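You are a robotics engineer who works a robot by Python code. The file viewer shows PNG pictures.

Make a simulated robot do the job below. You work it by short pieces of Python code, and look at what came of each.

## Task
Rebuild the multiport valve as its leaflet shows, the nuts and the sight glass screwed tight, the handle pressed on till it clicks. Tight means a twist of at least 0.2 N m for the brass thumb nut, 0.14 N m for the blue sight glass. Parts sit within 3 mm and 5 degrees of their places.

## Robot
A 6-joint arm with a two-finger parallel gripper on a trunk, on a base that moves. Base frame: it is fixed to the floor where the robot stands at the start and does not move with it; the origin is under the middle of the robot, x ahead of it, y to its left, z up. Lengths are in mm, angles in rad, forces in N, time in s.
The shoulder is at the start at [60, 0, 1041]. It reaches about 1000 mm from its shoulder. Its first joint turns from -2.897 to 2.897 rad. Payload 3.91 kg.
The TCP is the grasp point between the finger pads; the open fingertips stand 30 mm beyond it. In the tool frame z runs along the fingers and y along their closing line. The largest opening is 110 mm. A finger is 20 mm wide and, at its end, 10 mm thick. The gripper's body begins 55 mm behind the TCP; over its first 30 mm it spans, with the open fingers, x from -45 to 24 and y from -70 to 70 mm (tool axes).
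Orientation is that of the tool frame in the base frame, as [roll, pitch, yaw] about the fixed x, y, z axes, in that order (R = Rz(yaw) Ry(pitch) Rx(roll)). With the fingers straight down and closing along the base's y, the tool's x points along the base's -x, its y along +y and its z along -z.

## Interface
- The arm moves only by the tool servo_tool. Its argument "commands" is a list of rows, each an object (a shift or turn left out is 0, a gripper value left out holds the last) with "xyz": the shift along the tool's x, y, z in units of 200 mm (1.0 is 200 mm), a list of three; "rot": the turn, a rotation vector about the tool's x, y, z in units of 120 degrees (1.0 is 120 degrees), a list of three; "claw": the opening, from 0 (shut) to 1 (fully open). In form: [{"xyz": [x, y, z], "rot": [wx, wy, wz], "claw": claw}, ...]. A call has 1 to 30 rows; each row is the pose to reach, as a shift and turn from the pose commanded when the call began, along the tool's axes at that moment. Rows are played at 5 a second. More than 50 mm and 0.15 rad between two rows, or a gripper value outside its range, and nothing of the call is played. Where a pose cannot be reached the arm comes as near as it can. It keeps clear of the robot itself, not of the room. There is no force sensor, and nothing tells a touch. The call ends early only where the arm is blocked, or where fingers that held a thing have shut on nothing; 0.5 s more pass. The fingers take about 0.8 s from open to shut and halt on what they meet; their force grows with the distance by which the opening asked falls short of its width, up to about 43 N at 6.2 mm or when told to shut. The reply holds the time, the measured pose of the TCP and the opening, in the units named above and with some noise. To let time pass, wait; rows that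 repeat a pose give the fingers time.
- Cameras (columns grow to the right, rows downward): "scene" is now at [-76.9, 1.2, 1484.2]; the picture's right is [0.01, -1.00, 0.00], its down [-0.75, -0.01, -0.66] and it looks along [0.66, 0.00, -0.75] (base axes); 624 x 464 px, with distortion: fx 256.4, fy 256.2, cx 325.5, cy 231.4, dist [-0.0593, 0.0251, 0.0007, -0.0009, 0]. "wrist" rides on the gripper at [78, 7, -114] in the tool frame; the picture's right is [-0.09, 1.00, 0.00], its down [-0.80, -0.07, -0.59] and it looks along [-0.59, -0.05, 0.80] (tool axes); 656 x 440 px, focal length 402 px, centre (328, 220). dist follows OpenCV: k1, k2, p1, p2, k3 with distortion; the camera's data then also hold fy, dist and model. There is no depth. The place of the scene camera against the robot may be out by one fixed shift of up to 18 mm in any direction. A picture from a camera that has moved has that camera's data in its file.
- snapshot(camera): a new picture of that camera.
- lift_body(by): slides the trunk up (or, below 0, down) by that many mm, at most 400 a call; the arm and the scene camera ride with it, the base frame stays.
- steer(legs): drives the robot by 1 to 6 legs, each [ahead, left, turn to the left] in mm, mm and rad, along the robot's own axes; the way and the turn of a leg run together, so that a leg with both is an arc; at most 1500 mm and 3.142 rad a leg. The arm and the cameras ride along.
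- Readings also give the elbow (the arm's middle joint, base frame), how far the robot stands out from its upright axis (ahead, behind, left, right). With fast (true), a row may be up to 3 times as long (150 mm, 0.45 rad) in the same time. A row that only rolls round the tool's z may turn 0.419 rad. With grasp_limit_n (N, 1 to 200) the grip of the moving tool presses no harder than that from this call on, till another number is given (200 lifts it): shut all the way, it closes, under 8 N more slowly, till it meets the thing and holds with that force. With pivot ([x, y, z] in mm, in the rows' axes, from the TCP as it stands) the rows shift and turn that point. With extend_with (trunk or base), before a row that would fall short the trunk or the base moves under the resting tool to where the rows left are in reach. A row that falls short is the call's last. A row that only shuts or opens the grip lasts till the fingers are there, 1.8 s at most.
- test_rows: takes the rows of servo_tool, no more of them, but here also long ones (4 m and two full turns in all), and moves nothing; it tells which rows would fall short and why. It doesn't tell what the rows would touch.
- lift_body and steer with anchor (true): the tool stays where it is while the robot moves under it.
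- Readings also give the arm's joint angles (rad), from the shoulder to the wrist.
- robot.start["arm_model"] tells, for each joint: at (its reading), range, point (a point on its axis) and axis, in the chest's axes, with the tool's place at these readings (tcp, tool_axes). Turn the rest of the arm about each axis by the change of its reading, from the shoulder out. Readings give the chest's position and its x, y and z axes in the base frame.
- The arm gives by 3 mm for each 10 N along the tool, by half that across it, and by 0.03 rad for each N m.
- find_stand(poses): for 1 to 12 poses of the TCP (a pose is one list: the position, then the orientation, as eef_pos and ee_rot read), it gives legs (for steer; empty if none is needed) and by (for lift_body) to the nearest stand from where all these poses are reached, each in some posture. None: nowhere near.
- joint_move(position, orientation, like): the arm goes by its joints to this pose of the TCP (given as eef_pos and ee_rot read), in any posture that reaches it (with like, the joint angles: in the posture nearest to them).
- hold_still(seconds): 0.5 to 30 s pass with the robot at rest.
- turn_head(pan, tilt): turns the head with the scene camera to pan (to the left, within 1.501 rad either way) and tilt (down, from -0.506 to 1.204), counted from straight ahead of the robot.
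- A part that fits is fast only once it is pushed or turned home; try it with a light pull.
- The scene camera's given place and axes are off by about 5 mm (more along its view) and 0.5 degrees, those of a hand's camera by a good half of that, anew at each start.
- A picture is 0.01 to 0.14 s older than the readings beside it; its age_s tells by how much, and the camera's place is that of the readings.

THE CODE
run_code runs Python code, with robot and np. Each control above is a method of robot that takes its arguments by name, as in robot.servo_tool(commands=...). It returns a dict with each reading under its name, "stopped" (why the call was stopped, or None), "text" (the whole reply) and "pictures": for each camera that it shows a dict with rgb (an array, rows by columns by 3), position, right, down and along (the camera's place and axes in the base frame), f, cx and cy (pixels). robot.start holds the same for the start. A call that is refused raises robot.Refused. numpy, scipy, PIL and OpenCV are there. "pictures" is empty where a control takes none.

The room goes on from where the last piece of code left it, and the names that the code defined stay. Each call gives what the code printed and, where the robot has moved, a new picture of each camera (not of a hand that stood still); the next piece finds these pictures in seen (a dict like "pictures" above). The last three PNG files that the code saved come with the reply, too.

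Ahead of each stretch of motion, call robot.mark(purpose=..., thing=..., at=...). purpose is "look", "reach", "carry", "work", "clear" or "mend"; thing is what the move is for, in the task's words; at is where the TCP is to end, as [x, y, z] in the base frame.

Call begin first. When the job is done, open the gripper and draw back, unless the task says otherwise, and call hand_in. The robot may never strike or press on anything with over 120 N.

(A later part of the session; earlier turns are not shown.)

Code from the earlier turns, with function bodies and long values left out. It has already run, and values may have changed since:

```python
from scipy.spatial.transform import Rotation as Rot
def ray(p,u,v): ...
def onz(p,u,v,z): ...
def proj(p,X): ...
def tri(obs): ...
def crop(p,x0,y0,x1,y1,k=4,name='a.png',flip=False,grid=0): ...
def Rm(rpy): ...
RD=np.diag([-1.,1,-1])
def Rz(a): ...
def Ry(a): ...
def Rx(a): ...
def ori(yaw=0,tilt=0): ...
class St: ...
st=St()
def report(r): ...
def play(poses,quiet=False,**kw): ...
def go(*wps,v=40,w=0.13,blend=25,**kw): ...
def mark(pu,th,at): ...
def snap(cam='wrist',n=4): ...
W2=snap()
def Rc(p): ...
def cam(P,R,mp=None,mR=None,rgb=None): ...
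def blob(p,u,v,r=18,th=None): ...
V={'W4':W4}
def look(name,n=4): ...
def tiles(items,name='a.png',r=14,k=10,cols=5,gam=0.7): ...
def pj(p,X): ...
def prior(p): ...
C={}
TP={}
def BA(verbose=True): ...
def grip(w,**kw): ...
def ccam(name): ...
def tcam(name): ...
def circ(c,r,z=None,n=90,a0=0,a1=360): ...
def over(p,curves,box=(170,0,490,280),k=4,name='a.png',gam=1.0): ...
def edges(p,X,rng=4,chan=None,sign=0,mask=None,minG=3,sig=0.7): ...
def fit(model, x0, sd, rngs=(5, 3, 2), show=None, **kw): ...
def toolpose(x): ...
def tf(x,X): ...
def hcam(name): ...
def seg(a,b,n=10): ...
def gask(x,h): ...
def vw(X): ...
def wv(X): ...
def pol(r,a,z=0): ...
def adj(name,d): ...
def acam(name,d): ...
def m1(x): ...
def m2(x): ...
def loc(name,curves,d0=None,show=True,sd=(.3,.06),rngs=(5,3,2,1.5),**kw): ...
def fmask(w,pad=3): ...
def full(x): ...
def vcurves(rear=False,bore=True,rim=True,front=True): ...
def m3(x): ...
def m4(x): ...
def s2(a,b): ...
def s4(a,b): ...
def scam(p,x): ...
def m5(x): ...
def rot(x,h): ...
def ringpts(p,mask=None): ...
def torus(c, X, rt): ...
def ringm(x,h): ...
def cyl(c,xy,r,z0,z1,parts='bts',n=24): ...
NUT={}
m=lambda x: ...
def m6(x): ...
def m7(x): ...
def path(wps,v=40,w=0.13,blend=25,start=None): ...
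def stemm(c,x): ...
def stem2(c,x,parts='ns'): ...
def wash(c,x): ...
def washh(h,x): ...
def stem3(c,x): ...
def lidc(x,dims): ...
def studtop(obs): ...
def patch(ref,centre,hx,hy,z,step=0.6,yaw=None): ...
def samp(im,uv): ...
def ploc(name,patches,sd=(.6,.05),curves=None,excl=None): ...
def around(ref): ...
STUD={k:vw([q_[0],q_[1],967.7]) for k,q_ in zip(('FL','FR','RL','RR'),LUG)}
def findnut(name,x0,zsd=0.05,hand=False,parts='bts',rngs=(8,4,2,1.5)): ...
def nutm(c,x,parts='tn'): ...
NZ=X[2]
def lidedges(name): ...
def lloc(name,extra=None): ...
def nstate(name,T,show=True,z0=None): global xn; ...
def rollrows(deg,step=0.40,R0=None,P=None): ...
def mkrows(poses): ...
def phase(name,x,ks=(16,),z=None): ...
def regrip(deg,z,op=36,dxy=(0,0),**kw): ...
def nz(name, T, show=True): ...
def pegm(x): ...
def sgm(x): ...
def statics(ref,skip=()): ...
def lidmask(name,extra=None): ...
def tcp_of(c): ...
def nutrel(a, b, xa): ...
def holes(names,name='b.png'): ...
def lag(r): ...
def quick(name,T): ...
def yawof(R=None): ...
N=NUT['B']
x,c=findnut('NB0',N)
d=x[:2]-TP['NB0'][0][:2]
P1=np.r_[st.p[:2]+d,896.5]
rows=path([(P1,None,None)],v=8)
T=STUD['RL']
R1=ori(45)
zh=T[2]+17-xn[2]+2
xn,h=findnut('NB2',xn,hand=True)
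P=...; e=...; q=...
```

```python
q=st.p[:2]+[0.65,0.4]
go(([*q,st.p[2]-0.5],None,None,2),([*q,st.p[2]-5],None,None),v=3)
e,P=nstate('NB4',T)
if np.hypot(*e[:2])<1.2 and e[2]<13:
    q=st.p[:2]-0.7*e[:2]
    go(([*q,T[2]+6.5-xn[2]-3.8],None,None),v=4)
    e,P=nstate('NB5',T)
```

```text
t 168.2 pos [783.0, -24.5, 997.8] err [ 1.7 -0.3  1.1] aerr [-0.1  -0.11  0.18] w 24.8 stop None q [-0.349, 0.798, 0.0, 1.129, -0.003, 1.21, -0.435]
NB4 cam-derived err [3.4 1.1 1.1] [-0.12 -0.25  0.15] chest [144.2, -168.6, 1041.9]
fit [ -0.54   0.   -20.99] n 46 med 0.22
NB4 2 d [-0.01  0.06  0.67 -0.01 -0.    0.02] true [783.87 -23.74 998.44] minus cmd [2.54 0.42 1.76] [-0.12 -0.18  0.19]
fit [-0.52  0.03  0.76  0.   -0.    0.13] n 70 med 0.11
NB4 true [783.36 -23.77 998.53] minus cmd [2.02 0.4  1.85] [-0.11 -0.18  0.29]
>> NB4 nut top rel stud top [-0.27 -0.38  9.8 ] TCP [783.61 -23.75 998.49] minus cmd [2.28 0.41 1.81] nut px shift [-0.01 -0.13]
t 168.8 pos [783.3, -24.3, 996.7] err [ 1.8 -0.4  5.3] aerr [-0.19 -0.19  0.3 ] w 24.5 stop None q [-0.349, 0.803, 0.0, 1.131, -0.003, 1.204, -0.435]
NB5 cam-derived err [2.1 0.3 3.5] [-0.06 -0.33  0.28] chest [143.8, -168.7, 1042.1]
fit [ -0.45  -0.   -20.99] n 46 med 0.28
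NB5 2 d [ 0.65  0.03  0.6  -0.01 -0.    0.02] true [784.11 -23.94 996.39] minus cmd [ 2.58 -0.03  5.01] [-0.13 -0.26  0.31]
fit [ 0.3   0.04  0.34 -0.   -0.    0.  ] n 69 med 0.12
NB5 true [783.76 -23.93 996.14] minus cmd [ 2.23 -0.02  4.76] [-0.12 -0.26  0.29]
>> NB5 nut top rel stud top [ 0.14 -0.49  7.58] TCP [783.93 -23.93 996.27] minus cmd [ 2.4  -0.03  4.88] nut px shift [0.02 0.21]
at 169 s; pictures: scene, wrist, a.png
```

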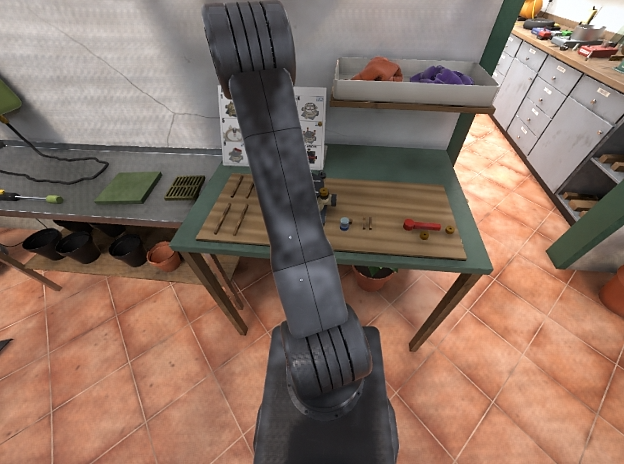

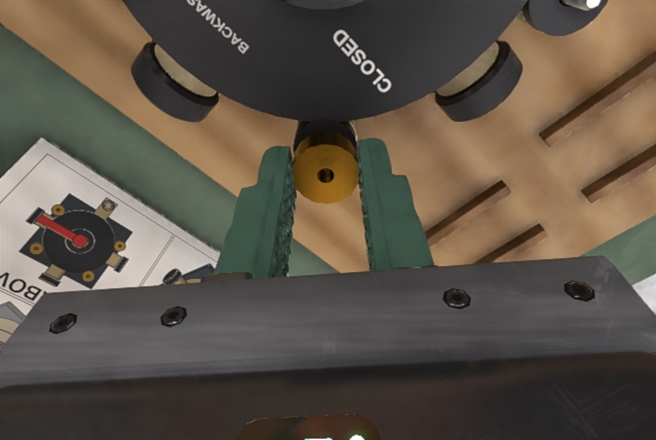

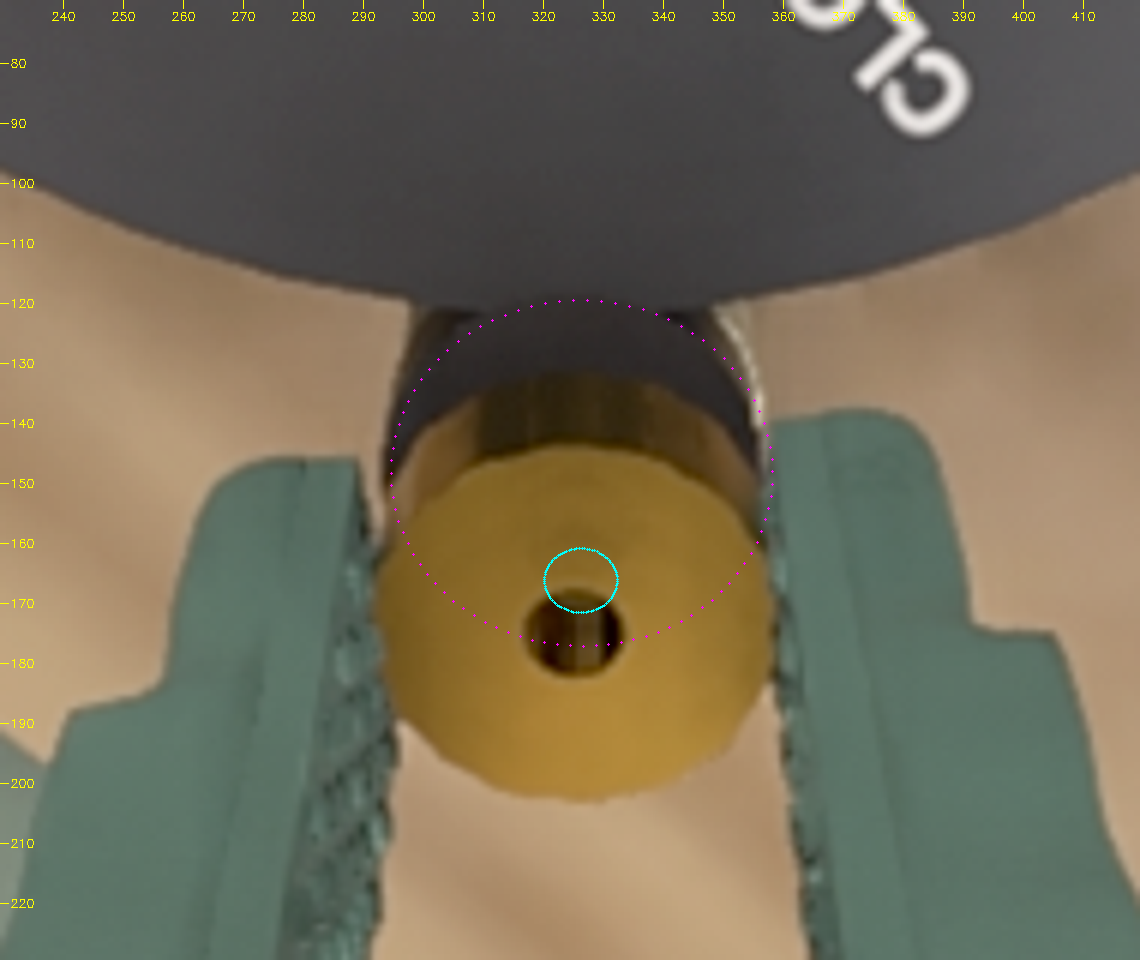

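```python
def room(): return float(np.degrees(2.95-st.last['joint angles'][6]))
def screw(tag,T,ztop0=7.0,need=1490,maxtot=2000,first=True,tot=0):
    k=0;ns=[]
    def chk():
        nonlocal k; k+=1; n='%s_%d_%d'%(tag,tot,k); ns.append(n); look(n)
        zt=T[2]+max(ztop0-tot/360,2.8); x,h=findnut(n,[-.3,0,zt-prior(V[n])[0][2]],hand=True)
        ye=np.degrees(Rot.from_matrix(prior(V[n])[1]@st.R.T).as_rotvec())[2]; ph=phase(n,x)[0]
        print('>>',n,'lag',ye.round(2),'phase',ph,'x',x.round(2),'w',V[n]['w'],'out',round(st.last['stands out'][0]+140.8-st.last['eef_pos'][0]),'yaw',round(yawof())); return ye
    while tot<maxtot:
        if not first:
            if room()<15:
                r=regrip(338,T[2]+ztop0-tot/360+19.5-1.6,grasp_limit_n=200,quiet=True)
                if r['stopped'] or not 22<r['gripper_width']<27: break
        first=False
        a=room() if tot+room()<need+15 else min(room(),max(need-tot,34))
        r=play(rollrows(a),quiet=True); tot+=a
        if r['stopped']: break
        if chk()>0.62: break
    holes(ns[-5:]); return tot
mark('work','brass thumb nut',[T[0],T[1],990])
tot=screw('NB',T)
```

```text
NB_193_1 cam-derived err [ 2.1 -1.7  3.3] [0.01 0.14 0.6 ] chest [143.7, -168.6, 1041.9]
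fit [  0.74  -0.02 -21.02] n 50 med 0.2
>> NB_193_1 lag 0.65 phase (16, 0.099, 6.9) x [  0.74  -0.02 -21.02] w 24.1 out 96 yaw -149
fit [  2.05  -0.16 -23.48] n 50 med 0.65
at 171 s; pictures: scene, wrist, b.png
```

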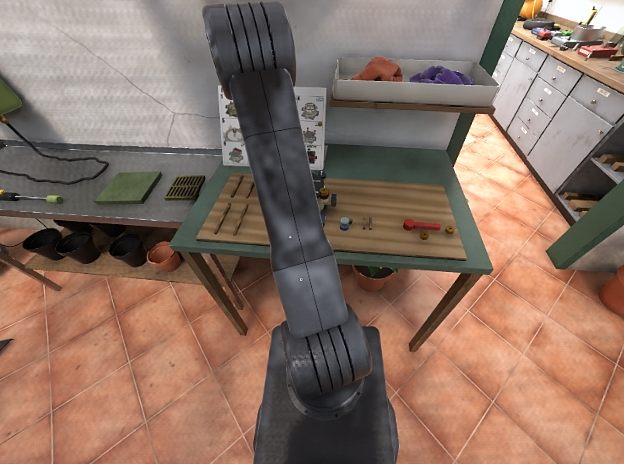

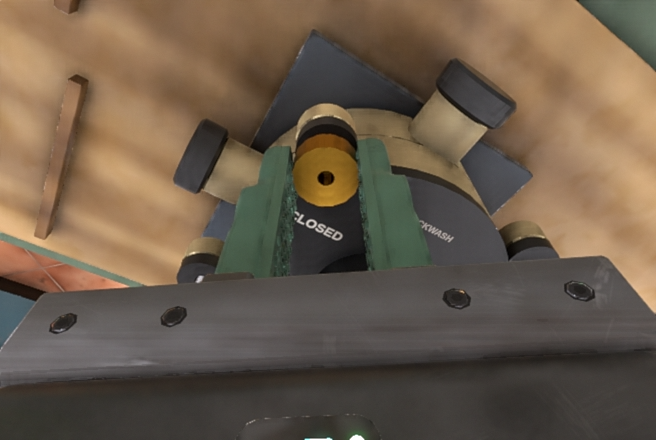

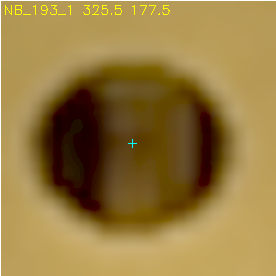

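```python
print(st.last['joint angles'],phase('NB5',xn))
def screw(tag,T,ztop0=7.0,need=1500,maxtot=1600,first=True,tot=0):
    k=0;ns=[]
    def chk():
        nonlocal k; k+=1; n='%s_%d_%d'%(tag,tot,k); ns.append(n); look(n)
        zt=T[2]+max(ztop0-tot/360,2.8); x,h=findnut(n,[-.3,0,zt-prior(V[n])[0][2]],hand=True)
        ye=np.degrees(Rot.from_matrix(prior(V[n])[1]@st.R.T).as_rotvec())[2]; ph=phase(n,x)[0]
        print('>>',n,'lag',ye.round(2),'phase',ph,'x',x.round(2),'w',V[n]['w'],'q7',V[n]['q'][6],'out',round(st.last['stands out'][0]+140.8-st.last['eef_pos'][0]),'yaw',round(yawof())); return ye
    while tot<maxtot:
        if not first:
            if room()<15:
                r=regrip(338,T[2]+ztop0-tot/360+19.5-1.6,grasp_limit_n=200,quiet=True)
                if r['stopped'] or not 22<r['gripper_width']<27: break
                chk(); ns.pop()
        first=False
        a=room() if tot+room()<need+15 else min(room(),max(need-tot,34))
        r=play(rollrows(a),quiet=True); tot+=a
        if r['stopped']: break
        if chk()>0.7: break
    holes(ns[-5:]); return tot
tot=screw('NB',T,first=False,tot=tot,maxtot=800)
```

```text
[-0.347, 0.806, 0.0, 1.127, 0.0, 1.21, 2.939] [(16, 0.115, -1.7)]
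NB_193_1 cam-derived err [ 1.8 -1.1 -0.5] [-0.44  0.22  0.13] chest [144.0, -168.7, 1041.9]
fit [ -0.36   0.02 -17.66] n 53 med 0.21
>> NB_193_1 lag 0.12 phase (16, 0.099, 4.7) x [ -0.36   0.02 -17.66] w 24.8 q7 -2.946 out 102 yaw -171
NB_531_2 cam-derived err [ 1.  -2.  -1.4] [-0.32  0.17 -0.1 ] chest [144.2, -168.9, 1041.9]
fit [ -0.43   0.02 -17.53] n 51 med 0.2
>> NB_531_2 lag -0.05 phase (16, 0.096, 5.4) x [ -0.43   0.02 -17.53] w 24.8 q7 2.953 out 96 yaw -149
NB_531_3 cam-derived err [ 1.7 -1.   1.1] [-0.08 -0.07 -0.02] chest [143.9, -168.8, 1041.9]
fit [  0.18   0.01 -18.74] n 52 med 0.2
>> NB_531_3 lag -0.02 phase (16, 0.085, 3.3) x [  0.18   0.01 -18.74] w 24.2 q7 -2.95 out 102 yaw -171
NB_869_4 cam-derived err [ 1.8 -0.2 -0.6] [-0.13  0.14 -0.17] chest [144.5, -168.1, 1041.0]
fit [  0.1    0.   -18.54] n 51 med 0.2
>> NB_869_4 lag -0.15 phase (16, 0.093, 3.9) x [  0.1    0.   -18.54] w 24.0 q7 2.951 out 98 yaw -149
fit [  0.42  -0.05 -19.05] n 51 med 0.37
fit [  0.42  -0.02 -19.13] n 51 med 0.2
at 189 s; pictures: scene, wrist, b.png
```

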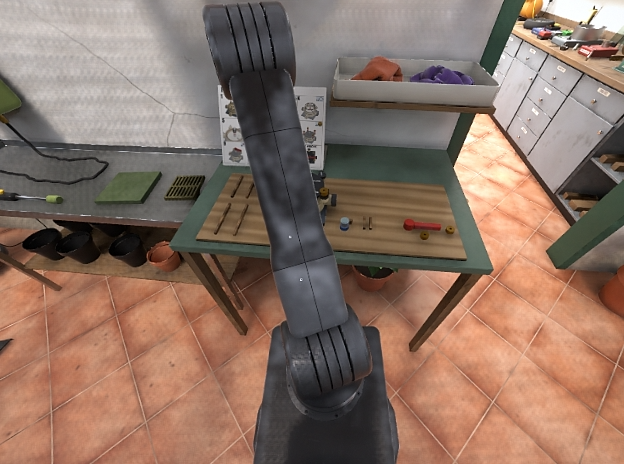

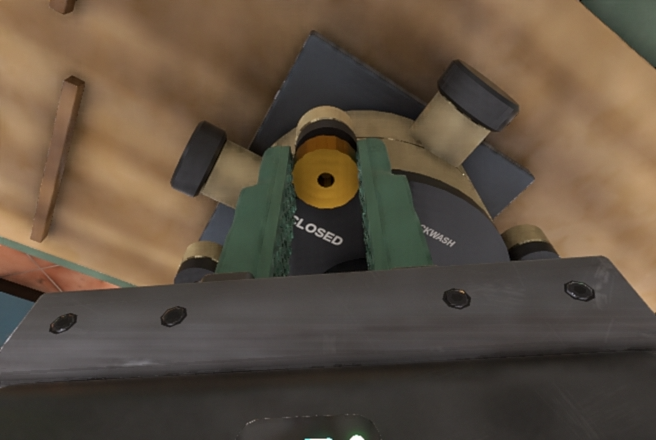

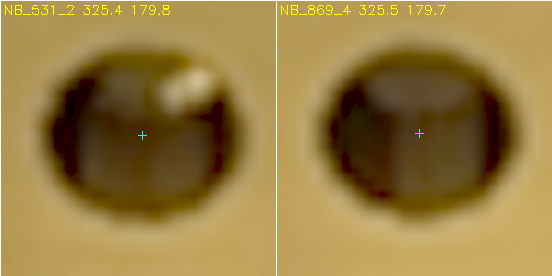

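```python
def lugnut(name,T):
    c=ccam(name); d=T[:2]-c['position'][:2]; a=np.degrees(np.arctan2(d[1],d[0]))
    xl_=fit(lambda x:[(c,circ(x,13.2,945.5,30,a+125,a+235))],[T[0],T[1]],[3,3],rngs=(4,2))
    x=fit(lambda x:nutm(c,x),[T[0],T[1],T[2]+5.5],[3,3,.01],rngs=(5,3,1.5),mask=fmask(V[name]['w']))
    o,dd=ray(c,*pj(c,x)[0]); s_=((xl_-o[:2])@dd[:2])/(dd[:2]@dd[:2]); print(name,'height',(o+s_*dd)[2]-T[2],'tcp z',prior(V[name])[0][2].round(1),'cmd',V[name]['cmdp'][2].round(1))
for n in('NB_193_1','NB_531_2','NB_531_3','NB_869_4'): lugnut(n,T)
for n in('NA5','NA8','NA11','NA13','NA15'): lugnut(n,STUD['FR'])
tiles([(V[n],325,155,n) for n in('NB_193_1','NB_531_3','NB_531_2','NB_869_4')],'a.png',r=55,k=5,cols=2)
holes(['NB5','NB_193_1','NB_531_2','NB_531_3','NB_869_4'])
```

```text
fit [783.67 -26.42] n 26 med 0.13
fit [782.9  -25.82 973.2 ] n 49 med 0.28
NB_193_1 height 6.691924016250255 tcp z 991.8 cmd 992.1
fit [783.12 -25.7 ] n 29 med 0.11
fit [783.   -25.18 973.2 ] n 50 med 0.21
NB_531_2 height 5.292069546583434 tcp z 990.8 cmd 992.1
fit [782.73 -24.75] n 30 med 0.2
fit [782.52 -24.32 973.2 ] n 49 med 0.21
NB_531_3 height 5.806947579618736 tcp z 992.0 cmd 991.1
fit [782.77 -25.01] n 24 med 0.18
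fit [783.08 -24.18 973.2 ] n 51 med 0.2
NB_869_4 height 4.448421193729473 tcp z 990.8 cmd 991.1
fit [ 672.78 -157.56] n 28 med 0.31
fit [ 671.67 -156.94  973.2 ] n 50 med 0.3
NA5 height 7.6169221603001915 tcp z 999.8 cmd 996.0
fit [ 671.66 -157.89] n 23 med 0.27
fit [ 671.55 -157.15  973.2 ] n 52 med 0.3
NA8 height 5.891436923418041 tcp z 992.7 cmd 991.5
fit [ 673.15 -157.77] n 26 med 0.32
fit [ 672.69 -158.08  973.2 ] n 49 med 0.27
NA11 height 6.173247634219251 tcp z 991.6 cmd 990.3
fit [ 671.17 -158.28] n 27 med 0.14
fit [ 671.91 -157.76  973.2 ] n 52 med 0.21
NA13 height 4.426222626047775 tcp z 990.8 cmd 989.3
fit [ 673.09 -158.05] n 27 med 0.21
fit [ 673.85 -158.28  973.2 ] n 49 med 0.42
NA15 height 4.176508386153728 tcp z 989.4 cmd 988.4
fit [  1.33  -0.18 -24.09] n 46 med 0.41
fit [  1.01  -0.12 -20.12] n 53 med 0.59
fit [  0.42  -0.05 -19.05] n 51 med 0.37
fit [  1.02  -0.08 -20.25] n 52 med 0.41
fit [  0.42  -0.02 -19.13] n 51 med 0.2
at 189 s; pictures: a.png, b.png
```

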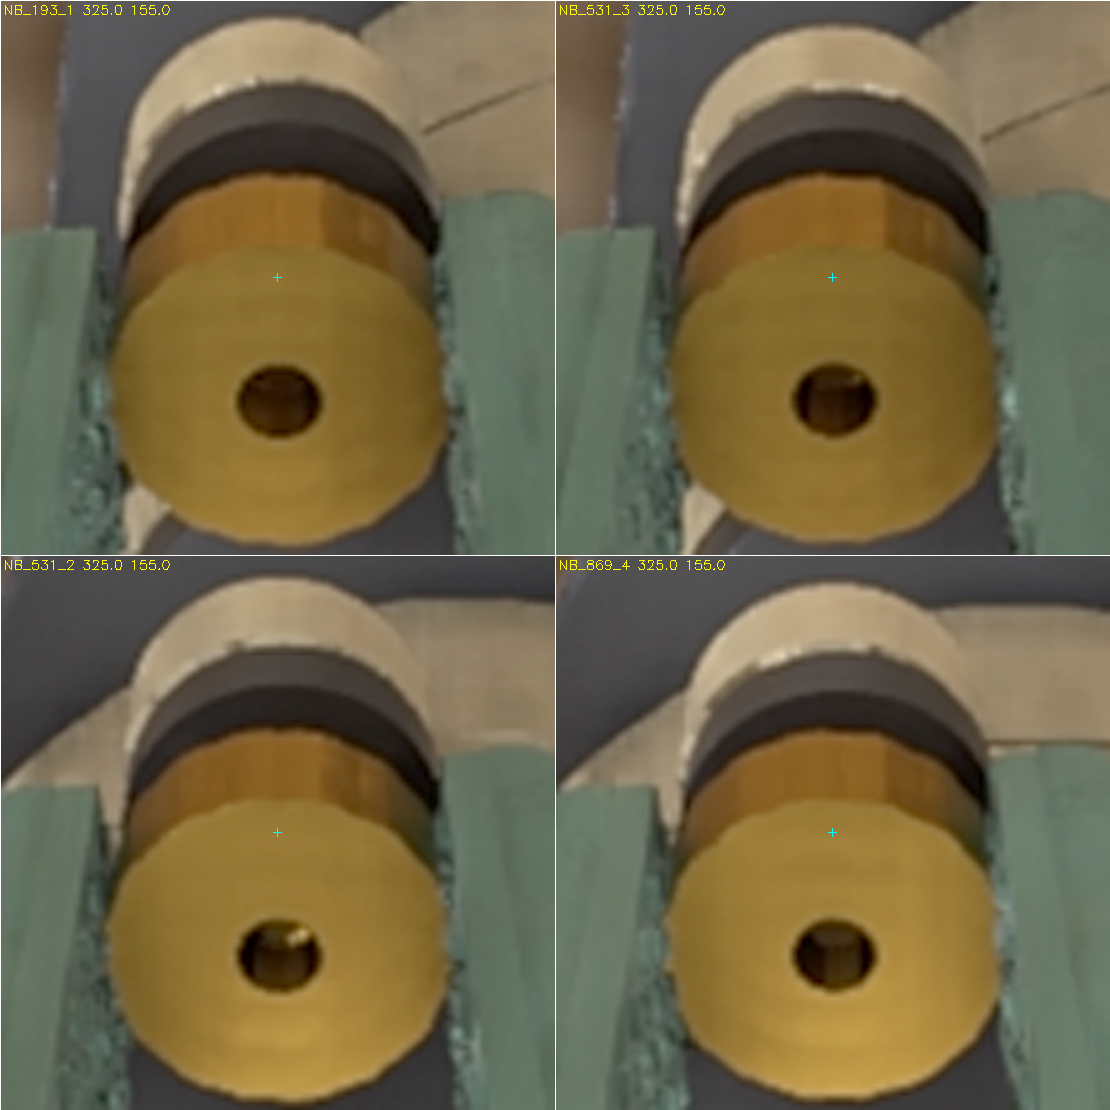

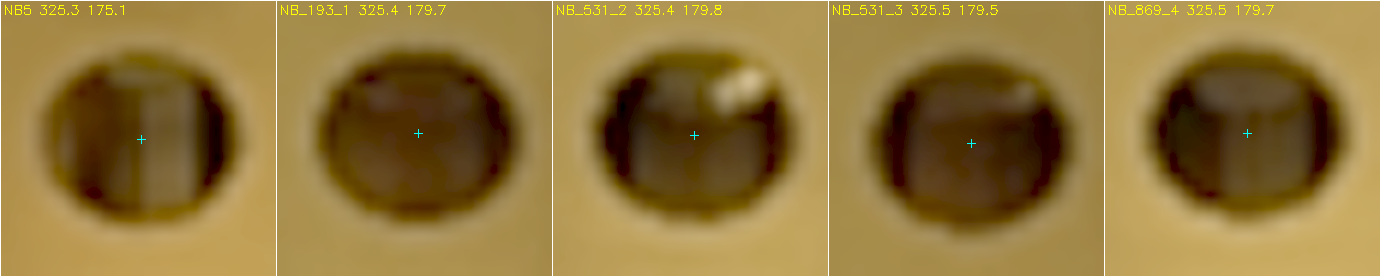

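```python
tot=screw('NB',T,first=False,tot=tot,maxtot=1530,need=1540)
```

```text
NB_869_1 cam-derived err [ 0.7 -0.2  0.8] [-0.41  0.23 -0.2 ] chest [143.3, -168.0, 1040.8]
fit [ -1.02   0.01 -18.54] n 53 med 0.2
>> NB_869_1 lag -0.14 phase (16, 0.096, 3.7) x [ -1.02   0.01 -18.54] w 24.5 q7 -2.944 out 102 yaw -171
NB_1207_2 cam-derived err [ 2.6 -1.1 -0.2] [-0.12  0.25  0.17] chest [143.5, -167.7, 1040.8]
fit [ -0.35  -0.05 -18.69] n 49 med 0.2
>> NB_1207_2 lag 0.18 phase (16, 0.096, 8.3) x [ -0.35  -0.05 -18.69] w 23.8 q7 2.937 out 97 yaw -149
NB_1207_3 cam-derived err [ 0.9 -1.8  1.2] [-0.05  0.21  0.04] chest [143.3, -168.0, 1040.8]
fit [  0.06  -0.02 -18.95] n 53 med 0.3
>> NB_1207_3 lag 0.09 phase (16, 0.101, 10.1) x [  0.06  -0.02 -18.95] w 25.0 q7 -2.958 out 101 yaw -171
NB_1546_4 cam-derived err [ 1.7 -1.1 -0.1] [-0.33 -0.02  0.97] chest [143.3, -167.9, 1040.8]
fit [  0.14   0.03 -19.34] n 51 med 0.2
>> NB_1546_4 lag 0.98 phase (16, 0.118, 3.7) x [  0.14   0.03 -19.34] w 24.4 q7 2.939 out 96 yaw -149
fit [ -0.55  -0.03 -18.34] n 49 med 0.2
fit [ -0.53   0.09 -18.14] n 51 med 0.18
at 206 s; pictures: scene, wrist, b.png
```

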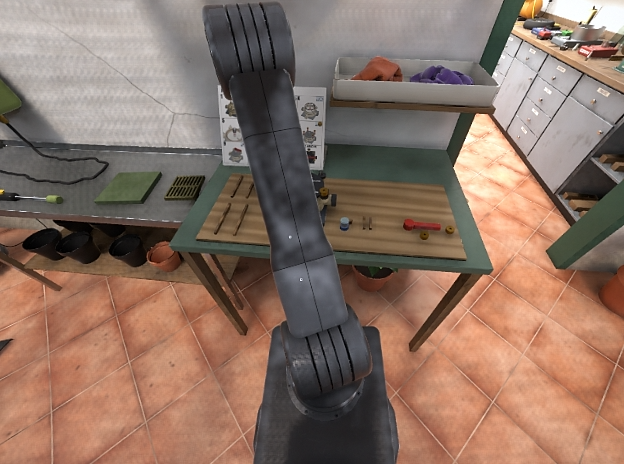

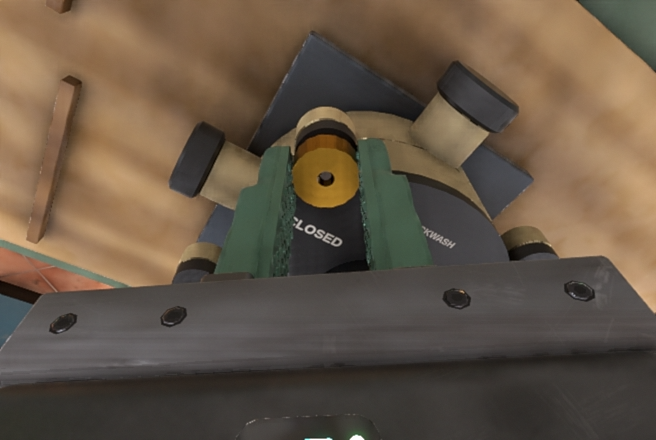

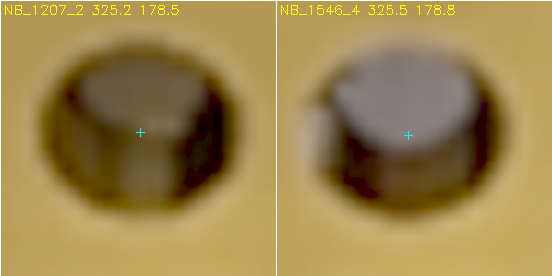

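```python
lugnut('NB_1546_4',T)
N=NUT['C']
mark('clear','brass thumb nut',[T[0],T[1],1050])
grip(40,quiet=True)
mark('reach','brass thumb nut',[N[0],N[1],898])
go(([st.p[0],st.p[1],1055],ori(yawof()+12),None),([690,-200,1058],ori(-90),None),([N[0]-3,N[1]+1,965],ori(-20),None),([N[0]-3,N[1]+1,920],ori(-10),None,20),w=0.145,blend=15)
look('NC0');x,c=findnut('NC0',N);print(TP['NC0'][0])
over(c,[m[1] for m in nutm(c,x)],(130,20,520,280),3)
```

```text
fit [783.51 -25.02] n 27 med 0.32
fit [784.57 -23.77 973.2 ] n 51 med 0.39
NB_1546_4 height 2.9640481288483898 tcp z 989.8 cmd 989.2
t 212.0 pos [582.6, -463.5, 921.3] err [ 3.  -1.4  1.3] aerr [0.05 0.11 0.23] w 40.4 stop None q [0.525, 0.7, 0.0, 1.592, 0.0, 0.85, -0.351]
NC0 cam-derived err [ 3.6 -1.7  1.2] [0.   0.1  0.29] chest [143.0, -170.1, 1041.6]
fit [ 582.42 -463.87  878.29] n 76 med 0.3
[ 582.91298773 -463.64342971  921.23093174]
at 212 s; pictures: scene, wrist, a.png
```

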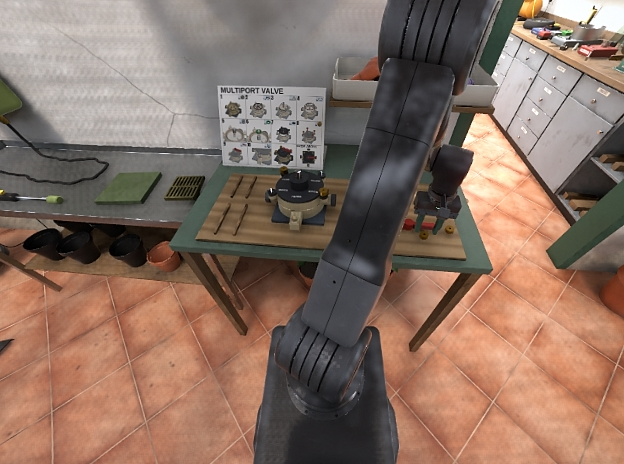

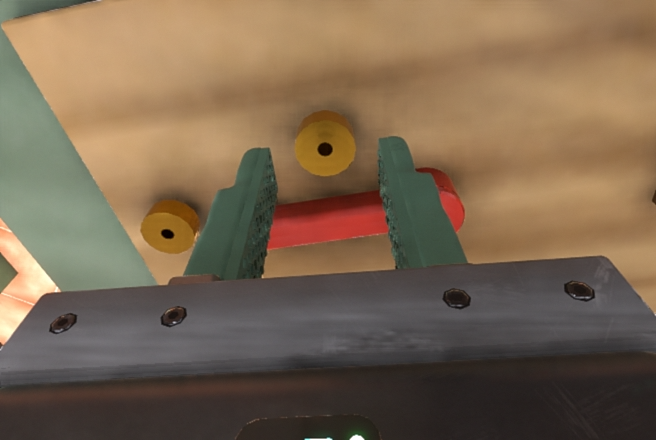

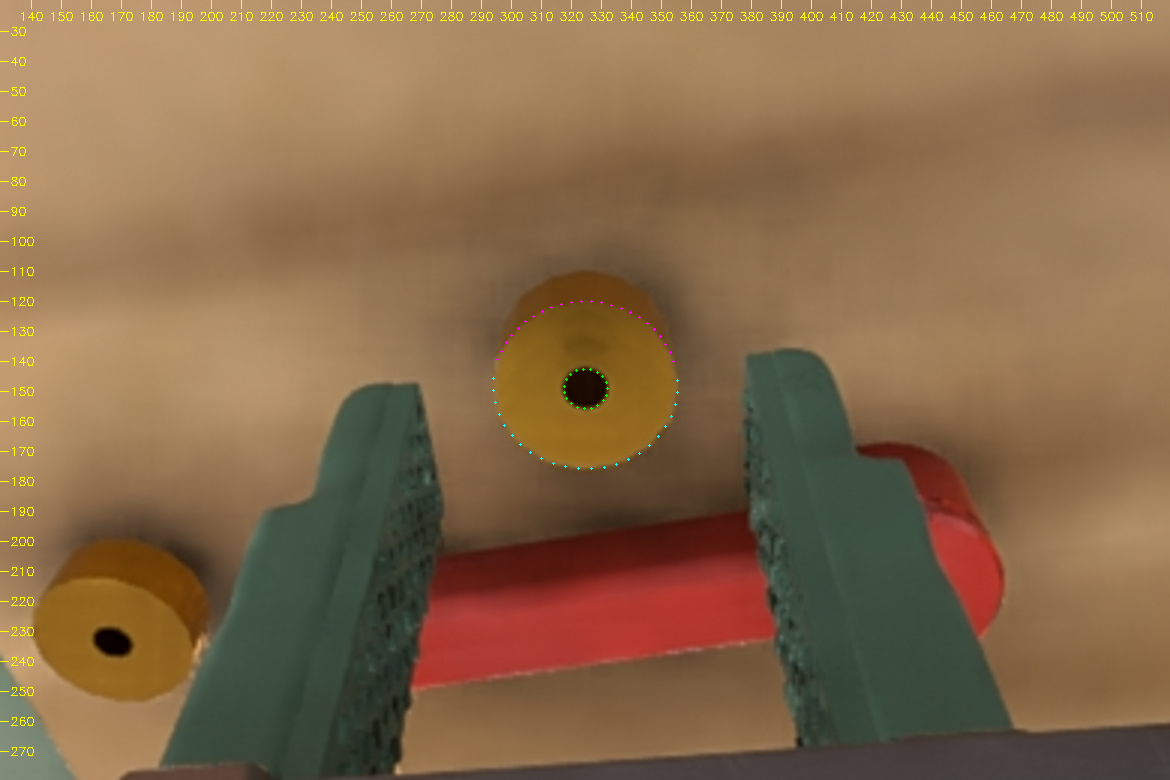

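```python
d=x[:2]-TP['NC0'][0][:2]
go((np.r_[st.p[:2]+d,896.5],None,None),v=10)
grip(0,grasp_limit_n=200)
look('NC1');xn,h=findnut('NC1',[0,0,NZ-prior(V['NC1'])[0][2]],hand=True)
assert 20<st.last['gripper_width']<29
T=STUD['FL']
mark('carry','brass thumb nut',[T[0],T[1],995])
R1=ori(50)
P=T-R1@RD.T@[xn[0],xn[1],0]-[1.8,0,0]; zh=T[2]+17-xn[2]+2.5
go(([st.p[0],st.p[1],950],ori(-8),None),([612,-220,1035],ori(15),None),([665,-15,1036],ori(42),None),([P[0],P[1],zh+14],R1,None,25),([P[0],P[1],zh],None,None,8),w=0.14,blend=20)
look('NC2');xn,h=findnut('NC2',xn,hand=True)
es=[P+R@RD.T@(xn-[0,0,17])-T for P,R in lloc('NC2')];print(np.round(es,2))
over(C['NC2'],lidedges('NC2')+[circ(T,2.4)],(0,0,656,290),2,gam=0.7)
```

```text
t 213.2 pos [582.9, -464.4, 898.8] err [ 3.8 -2.1  2.3] aerr [0.19 0.2  0.23] w 40.4 stop None q [0.529, 0.742, 0.0, 1.602, 0.0, 0.799, -0.354]
t 214.2 pos [582.8, -463.9, 898.9] err [ 3.7 -1.6  2.4] aerr [-0.43  0.07  0.28] w 24.4 stop None q [0.525, 0.74, 0.0, 1.607, -0.01, 0.792, -0.344]
NC1 cam-derived err [ 3.9 -1.4  3.4] [-0.38  0.09  0.27] chest [143.0, -170.2, 1041.6]
fit [  0.11  -0.03 -21.07] n 51 med 0.3
t 218.8 pos [684.7, 0.3, 1009.4] err [ 1.  -1.3  1.1] aerr [ 0.03 -0.14  0.17] w 24.4 stop None q [-0.461, 0.614, 0.0, 1.424, 0.0, 1.1, -0.41]
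NC2 cam-derived err [ 1.3 -0.7  0.9] [-0.03 -0.18  0.17] chest [143.7, -168.2, 1040.5]
fit [  0.03  -0.07 -21.07] n 48 med 0.2
NC2 2 d [-0.57  0.77 -0.68  0.01  0.01  0.  ] true [ 684.27    1.39 1008.6 ] minus cmd [ 0.57 -0.2   0.33] [ 0.01 -0.15  0.17]
fit [-0.04  0.91 -1.7   0.    0.    0.17] n 70 med 0.24
NC2 true [ 684.8     1.53 1007.57] minus cmd [ 1.11 -0.06 -0.7 ] [ 0.   -0.16  0.34]
[[-1.15 -0.29  2.82]
 [-0.61 -0.16  1.8 ]]
at 219 s; pictures: scene, wrist, a.png
```

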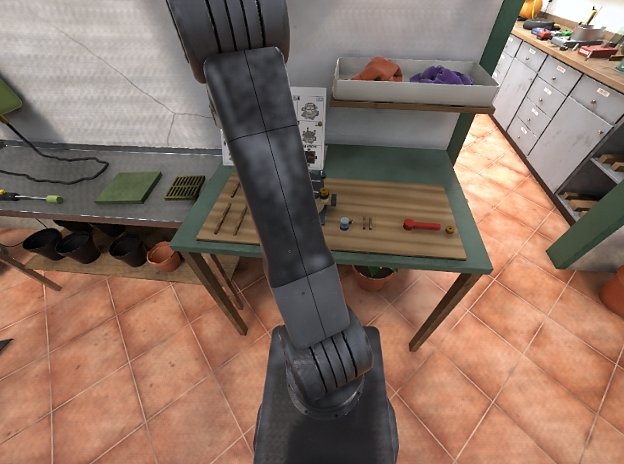

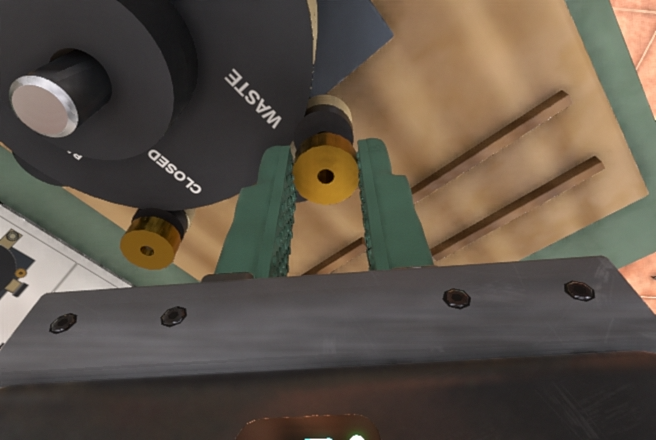

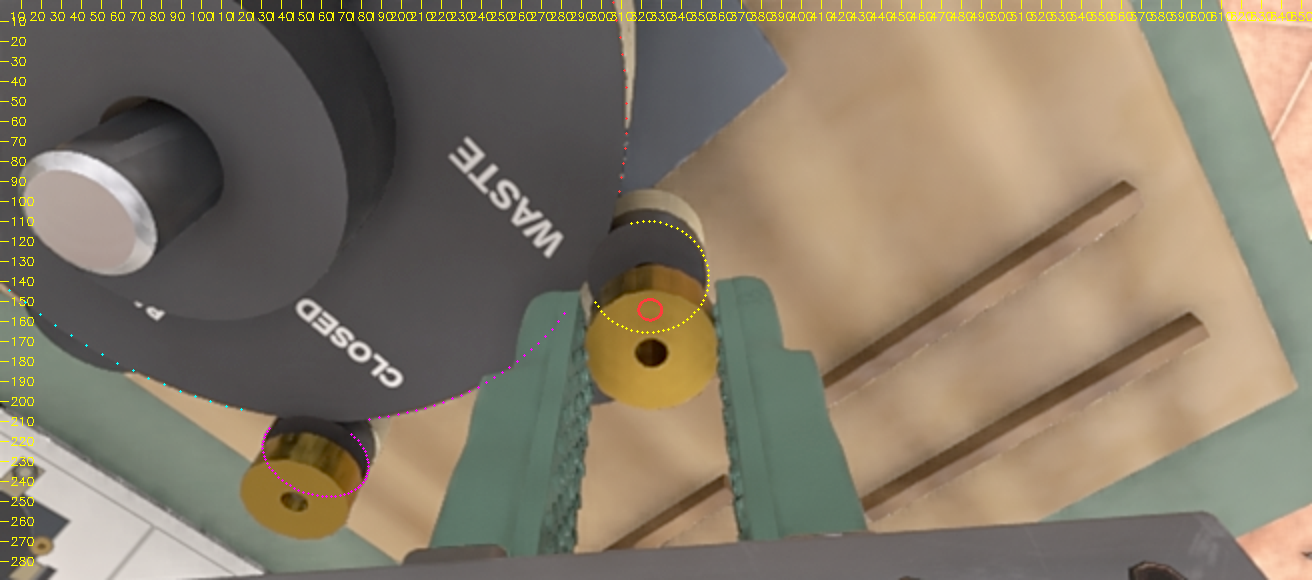

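```python
q=st.p[:2]-np.mean(es,0)[:2]
go(([*q,st.p[2]-1.2],None,None,2),([*q,st.p[2]-9],None,None),v=3)
e,P=nstate('NC3',T)
if np.hypot(*e[:2])<1.3 and e[2]<13.5:
    q=st.p[:2]-0.6*e[:2]
    go(([*q,T[2]+7-xn[2]-3.2],None,None),v=4)
    e,P=nstate('NC4',T)
```

```text
t 220.1 pos [685.2, 1.0, 999.6] err [ 0.6 -0.8  0.3] aerr [0.01 0.02 0.11] w 24.4 stop None q [-0.461, 0.63, 0.0, 1.429, -0.002, 1.08, -0.408]
NC3 cam-derived err [ 2.1 -0.8  0.5] [-0.03 -0.12  0.1 ] chest [143.8, -168.2, 1040.5]
fit [  0.04  -0.05 -21.08] n 48 med 0.2
NC3 2 d [-0.02  0.71 -0.17  0.    0.    0.  ] true [685.93   1.7  999.52] minus cmd [ 1.36 -0.11  0.25] [-0.   -0.05  0.11]
fit [ 0.16  0.78 -0.71  0.    0.    0.19] n 69 med 0.18
NC3 true [686.12   1.76 998.98] minus cmd [ 1.54 -0.05 -0.29] [-0.   -0.05  0.29]
>> NC3 nut top rel stud top [ 0.52  0.07 10.48] TCP [686.02   1.73 999.25] minus cmd [ 1.45 -0.08 -0.02] nut px shift [0.04 0.03]
t 220.7 pos [685.6, 1.8, 996.0] err [1.3 0.  3.4] aerr [ 0.04 -0.22  0.17] w 24.4 stop None q [-0.461, 0.634, 0.0, 1.435, -0.002, 1.07, -0.41]
NC4 cam-derived err [ 2.2 -1.5  2.3] [ 0.06 -0.19  0.12] chest [143.4, -168.3, 1040.7]
fit [  0.04  -0.05 -21.08] n 47 med 0.2
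NC4 2 d [-0.18  0.42  0.32  0.   -0.    0.  ] true [685.84   1.46 995.75] minus cmd [ 1.58 -0.31  3.17] [ 0.05 -0.21  0.15]
fit [ 0.37  0.75 -0.27  0.    0.    0.  ] n 61 med 0.18
NC4 true [686.39   1.79 995.15] minus cmd [2.12 0.03 2.58] [ 0.05 -0.21  0.15]
>> NC4 nut top rel stud top [ 0.67 -0.02  6.67] TCP [686.11   1.63 995.45] minus cmd [ 1.85 -0.14  2.88] nut px shift [ 0.   -0.01]
at 221 s; pictures: scene, wrist, a.png
```

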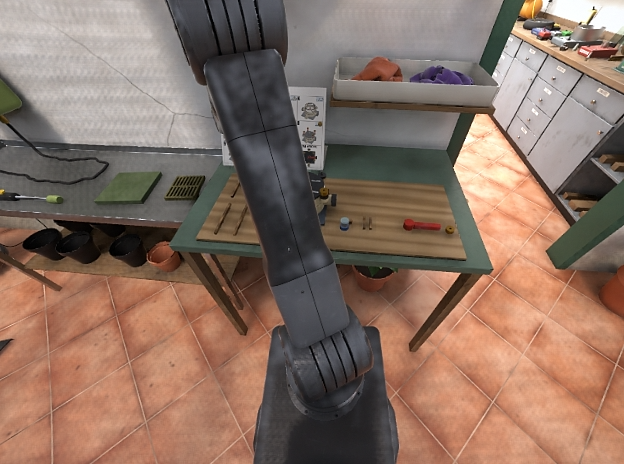

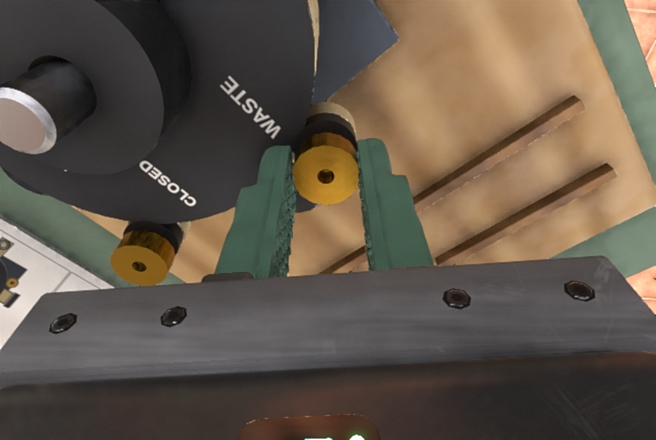

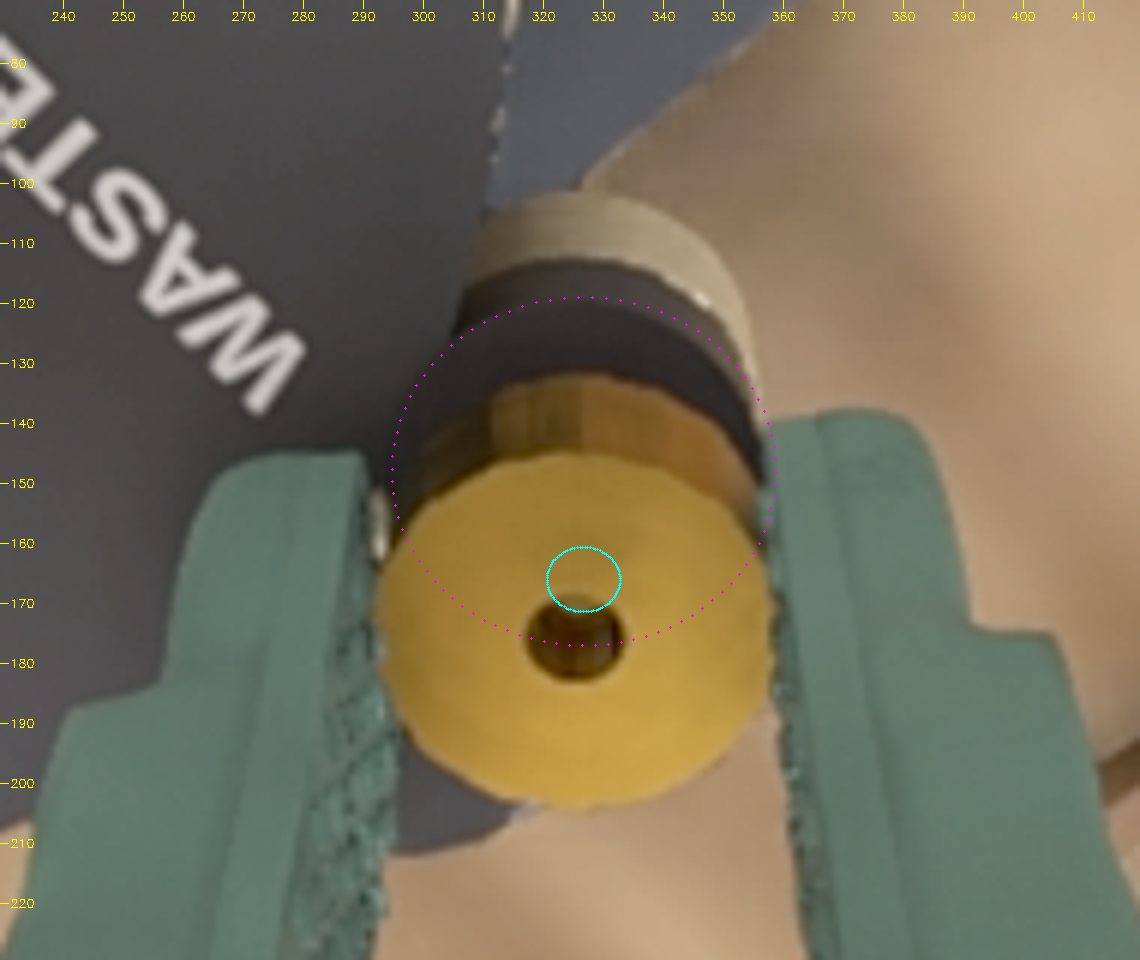

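```python
mark('work','brass thumb nut',[T[0],T[1],990])
tot=screw('NC',T,maxtot=800,need=1540)
for n in [k for k in V if k.startswith('NC_')]: lugnut(n,T)
```

```text
NC_192_1 cam-derived err [ 2.2 -0.1  3.2] [ 0.   -0.1   0.17] chest [143.5, -168.3, 1040.6]
fit [  0.25   0.02 -21.48] n 51 med 0.2
>> NC_192_1 lag 0.19 phase (16, 0.127, -5.8) x [  0.25   0.02 -21.48] w 24.4 q7 2.95 out 91 yaw -143
NC_192_2 cam-derived err [ 1.3 -1.6  0.4] [-0.01 -0.12  0.28] chest [143.6, -167.9, 1040.5]
fit [ -0.79  -0.   -18.21] n 49 med 0.19
>> NC_192_2 lag 0.27 phase (16, 0.089, -6.8) x [ -0.79  -0.   -18.21] w 24.1 q7 -2.953 out 102 yaw -165
NC_530_3 cam-derived err [ 1.5 -1.4 -0.5] [-0.15  0.14  0.03] chest [143.6, -168.1, 1040.5]
fit [ -0.48  -0.01 -18.61] n 51 med 0.19
>> NC_530_3 lag 0.12 phase (16, 0.097, -3.9) x [ -0.48  -0.01 -18.61] w 23.8 q7 2.953 out 93 yaw -143
NC_530_4 cam-derived err [ 0.1 -0.5  0.7] [-0.02  0.01  0.42] chest [143.7, -168.0, 1040.5]
fit [ -1.09   0.01 -18.29] n 49 med 0.21
>> NC_530_4 lag 0.37 phase (16, 0.055, -4.7) x [ -1.09   0.01 -18.29] w 25.0 q7 -2.948 out 101 yaw -165
NC_868_5 cam-derived err [ 0.9 -1.3 -0.3] [-0.2   0.1   0.22] chest [143.9, -167.9, 1040.5]
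fit [ -1.07  -0.03 -18.2 ] n 50 med 0.2
>> NC_868_5 lag 0.26 phase (16, 0.117, -4.1) x [ -1.07  -0.03 -18.2 ] w 24.6 q7 2.951 out 93 yaw -143
fit [  1.55  -0.1  -23.94] n 50 med 0.52
fit [  0.37  -0.09 -20.13] n 51 med 0.29
fit [ -0.75  -0.04 -18.78] n 51 med 0.22
fit [686.46   1.38] n 30 med 0.39
fit [685.73   1.11 973.2 ] n 52 med 0.25
NC_192_1 height 6.804695553409033 tcp z 995.6 cmd 992.6
fit [685.97  -0.38] n 30 med 0.26
fit [685.15  -0.06 973.2 ] n 51 med 0.23
NC_192_2 height 6.7728880541023955 tcp z 992.4 cmd 992.1
fit [685.75   0.  ] n 30 med 0.18
fit [685.51   0.14 973.2 ] n 52 med 0.2
NC_530_3 height 5.722891077018858 tcp z 991.8 cmd 992.1
fit [685.79   1.23] n 29 med 0.33
fit [685.52   1.67 973.2 ] n 49 med 0.29
NC_530_4 height 5.811212914741873 tcp z 991.5 cmd 991.1
fit [685.81   1.06] n 30 med 0.35
fit [685.93   1.45 973.2 ] n 52 med 0.28
NC_868_5 height 4.974480536571491 tcp z 990.5 cmd 991.1
at 241 s; pictures: scene, wrist, b.png
```

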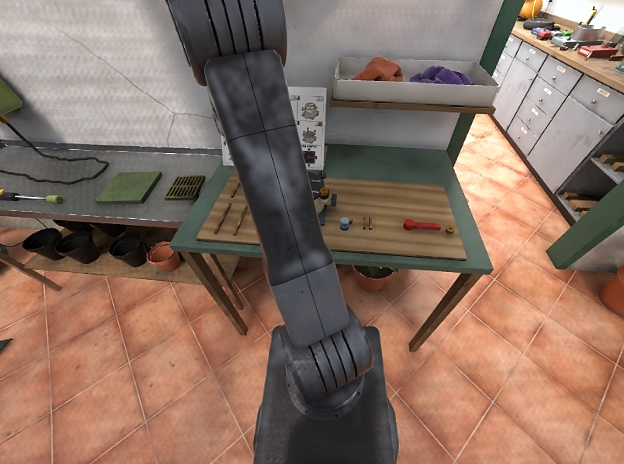

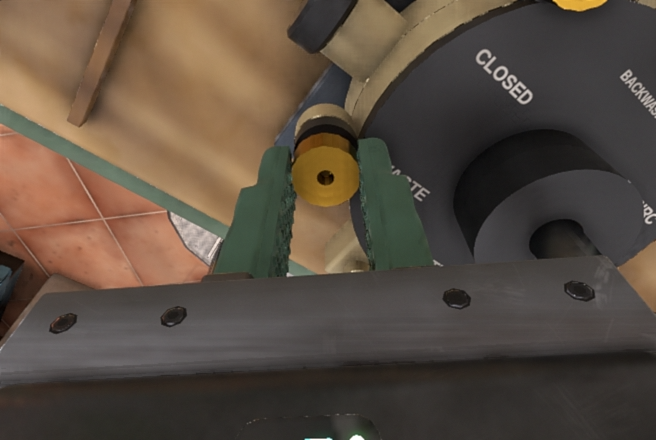

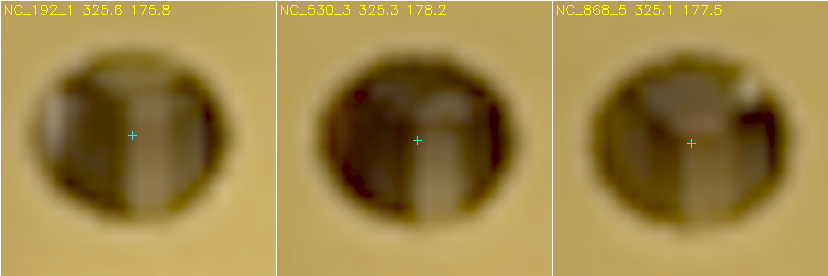

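```python
tot=screw('NC',T,first=False,tot=tot,maxtot=1530,need=1540)
for n in [k for k in V if k.startswith('NC_')][-3:]: lugnut(n,T)
crop(W2,0,200,130,300,8,'a.png',grid=10)
S7=snap('scene'); crop(S7,310,50,380,130,10,'c.png',grid=10)
```

```text
NC_868_1 cam-derived err [ 2.1 -0.8  2.9] [-0.05  0.27  0.08] chest [143.7, -167.7, 1040.5]
fit [  0.73  -0.08 -20.95] n 51 med 0.2
>> NC_868_1 lag 0.11 phase (16, 0.071, -4.9) x [  0.73  -0.08 -20.95] w 24.2 q7 -2.95 out 102 yaw -165
NC_1206_2 cam-derived err [ 1.2 -0.5  2.1] [ 0.   -0.04  0.15] chest [143.7, -167.8, 1040.5]
fit [  0.62  -0.02 -20.43] n 52 med 0.19
>> NC_1206_2 lag 0.14 phase (16, 0.095, -7.3) x [  0.62  -0.02 -20.43] w 23.9 q7 2.951 out 93 yaw -143
NC_1206_3 cam-derived err [ 1.2 -1.   1.9] [-0.31  0.09  0.4 ] chest [143.6, -167.9, 1040.5]
fit [ -0.55   0.07 -19.41] n 49 med 0.28
>> NC_1206_3 lag 0.46 phase (16, 0.095, -7.2) x [ -0.55   0.07 -19.41] w 24.5 q7 -2.95 out 101 yaw -165
NC_1544_4 cam-derived err [ 0.2 -0.1  1.4] [0.09 0.12 0.42] chest [143.2, -167.9, 1040.5]
fit [ -1.3    0.06 -19.84] n 53 med 0.24
>> NC_1544_4 lag 0.41 phase (16, 0.094, -5.4) x [ -1.3    0.06 -19.84] w 24.7 q7 2.944 out 93 yaw -143
fit [  0.43   0.02 -20.08] n 51 med 0.18
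fit [ -1.95   0.08 -18.64] n 52 med 0.28
fit [685.25   0.49] n 30 med 0.29
fit [685.76   1.41 973.2 ] n 52 med 0.3
NC_1206_2 height 3.959786224175218 tcp z 991.8 cmd 990.2
fit [686.62   0.68] n 30 med 0.24
fit [687.39   1.24 973.2 ] n 46 med 0.51
NC_1206_3 height 4.048015247175499 tcp z 990.8 cmd 989.2
fit [685.5    1.62] n 30 med 0.19
fit [686.53   2.78 973.2 ] n 52 med 0.57
NC_1544_4 height 2.95055472166689 tcp z 990.3 cmd 989.2
at 259 s; pictures: scene, wrist, b.png, a.png, c.png
```

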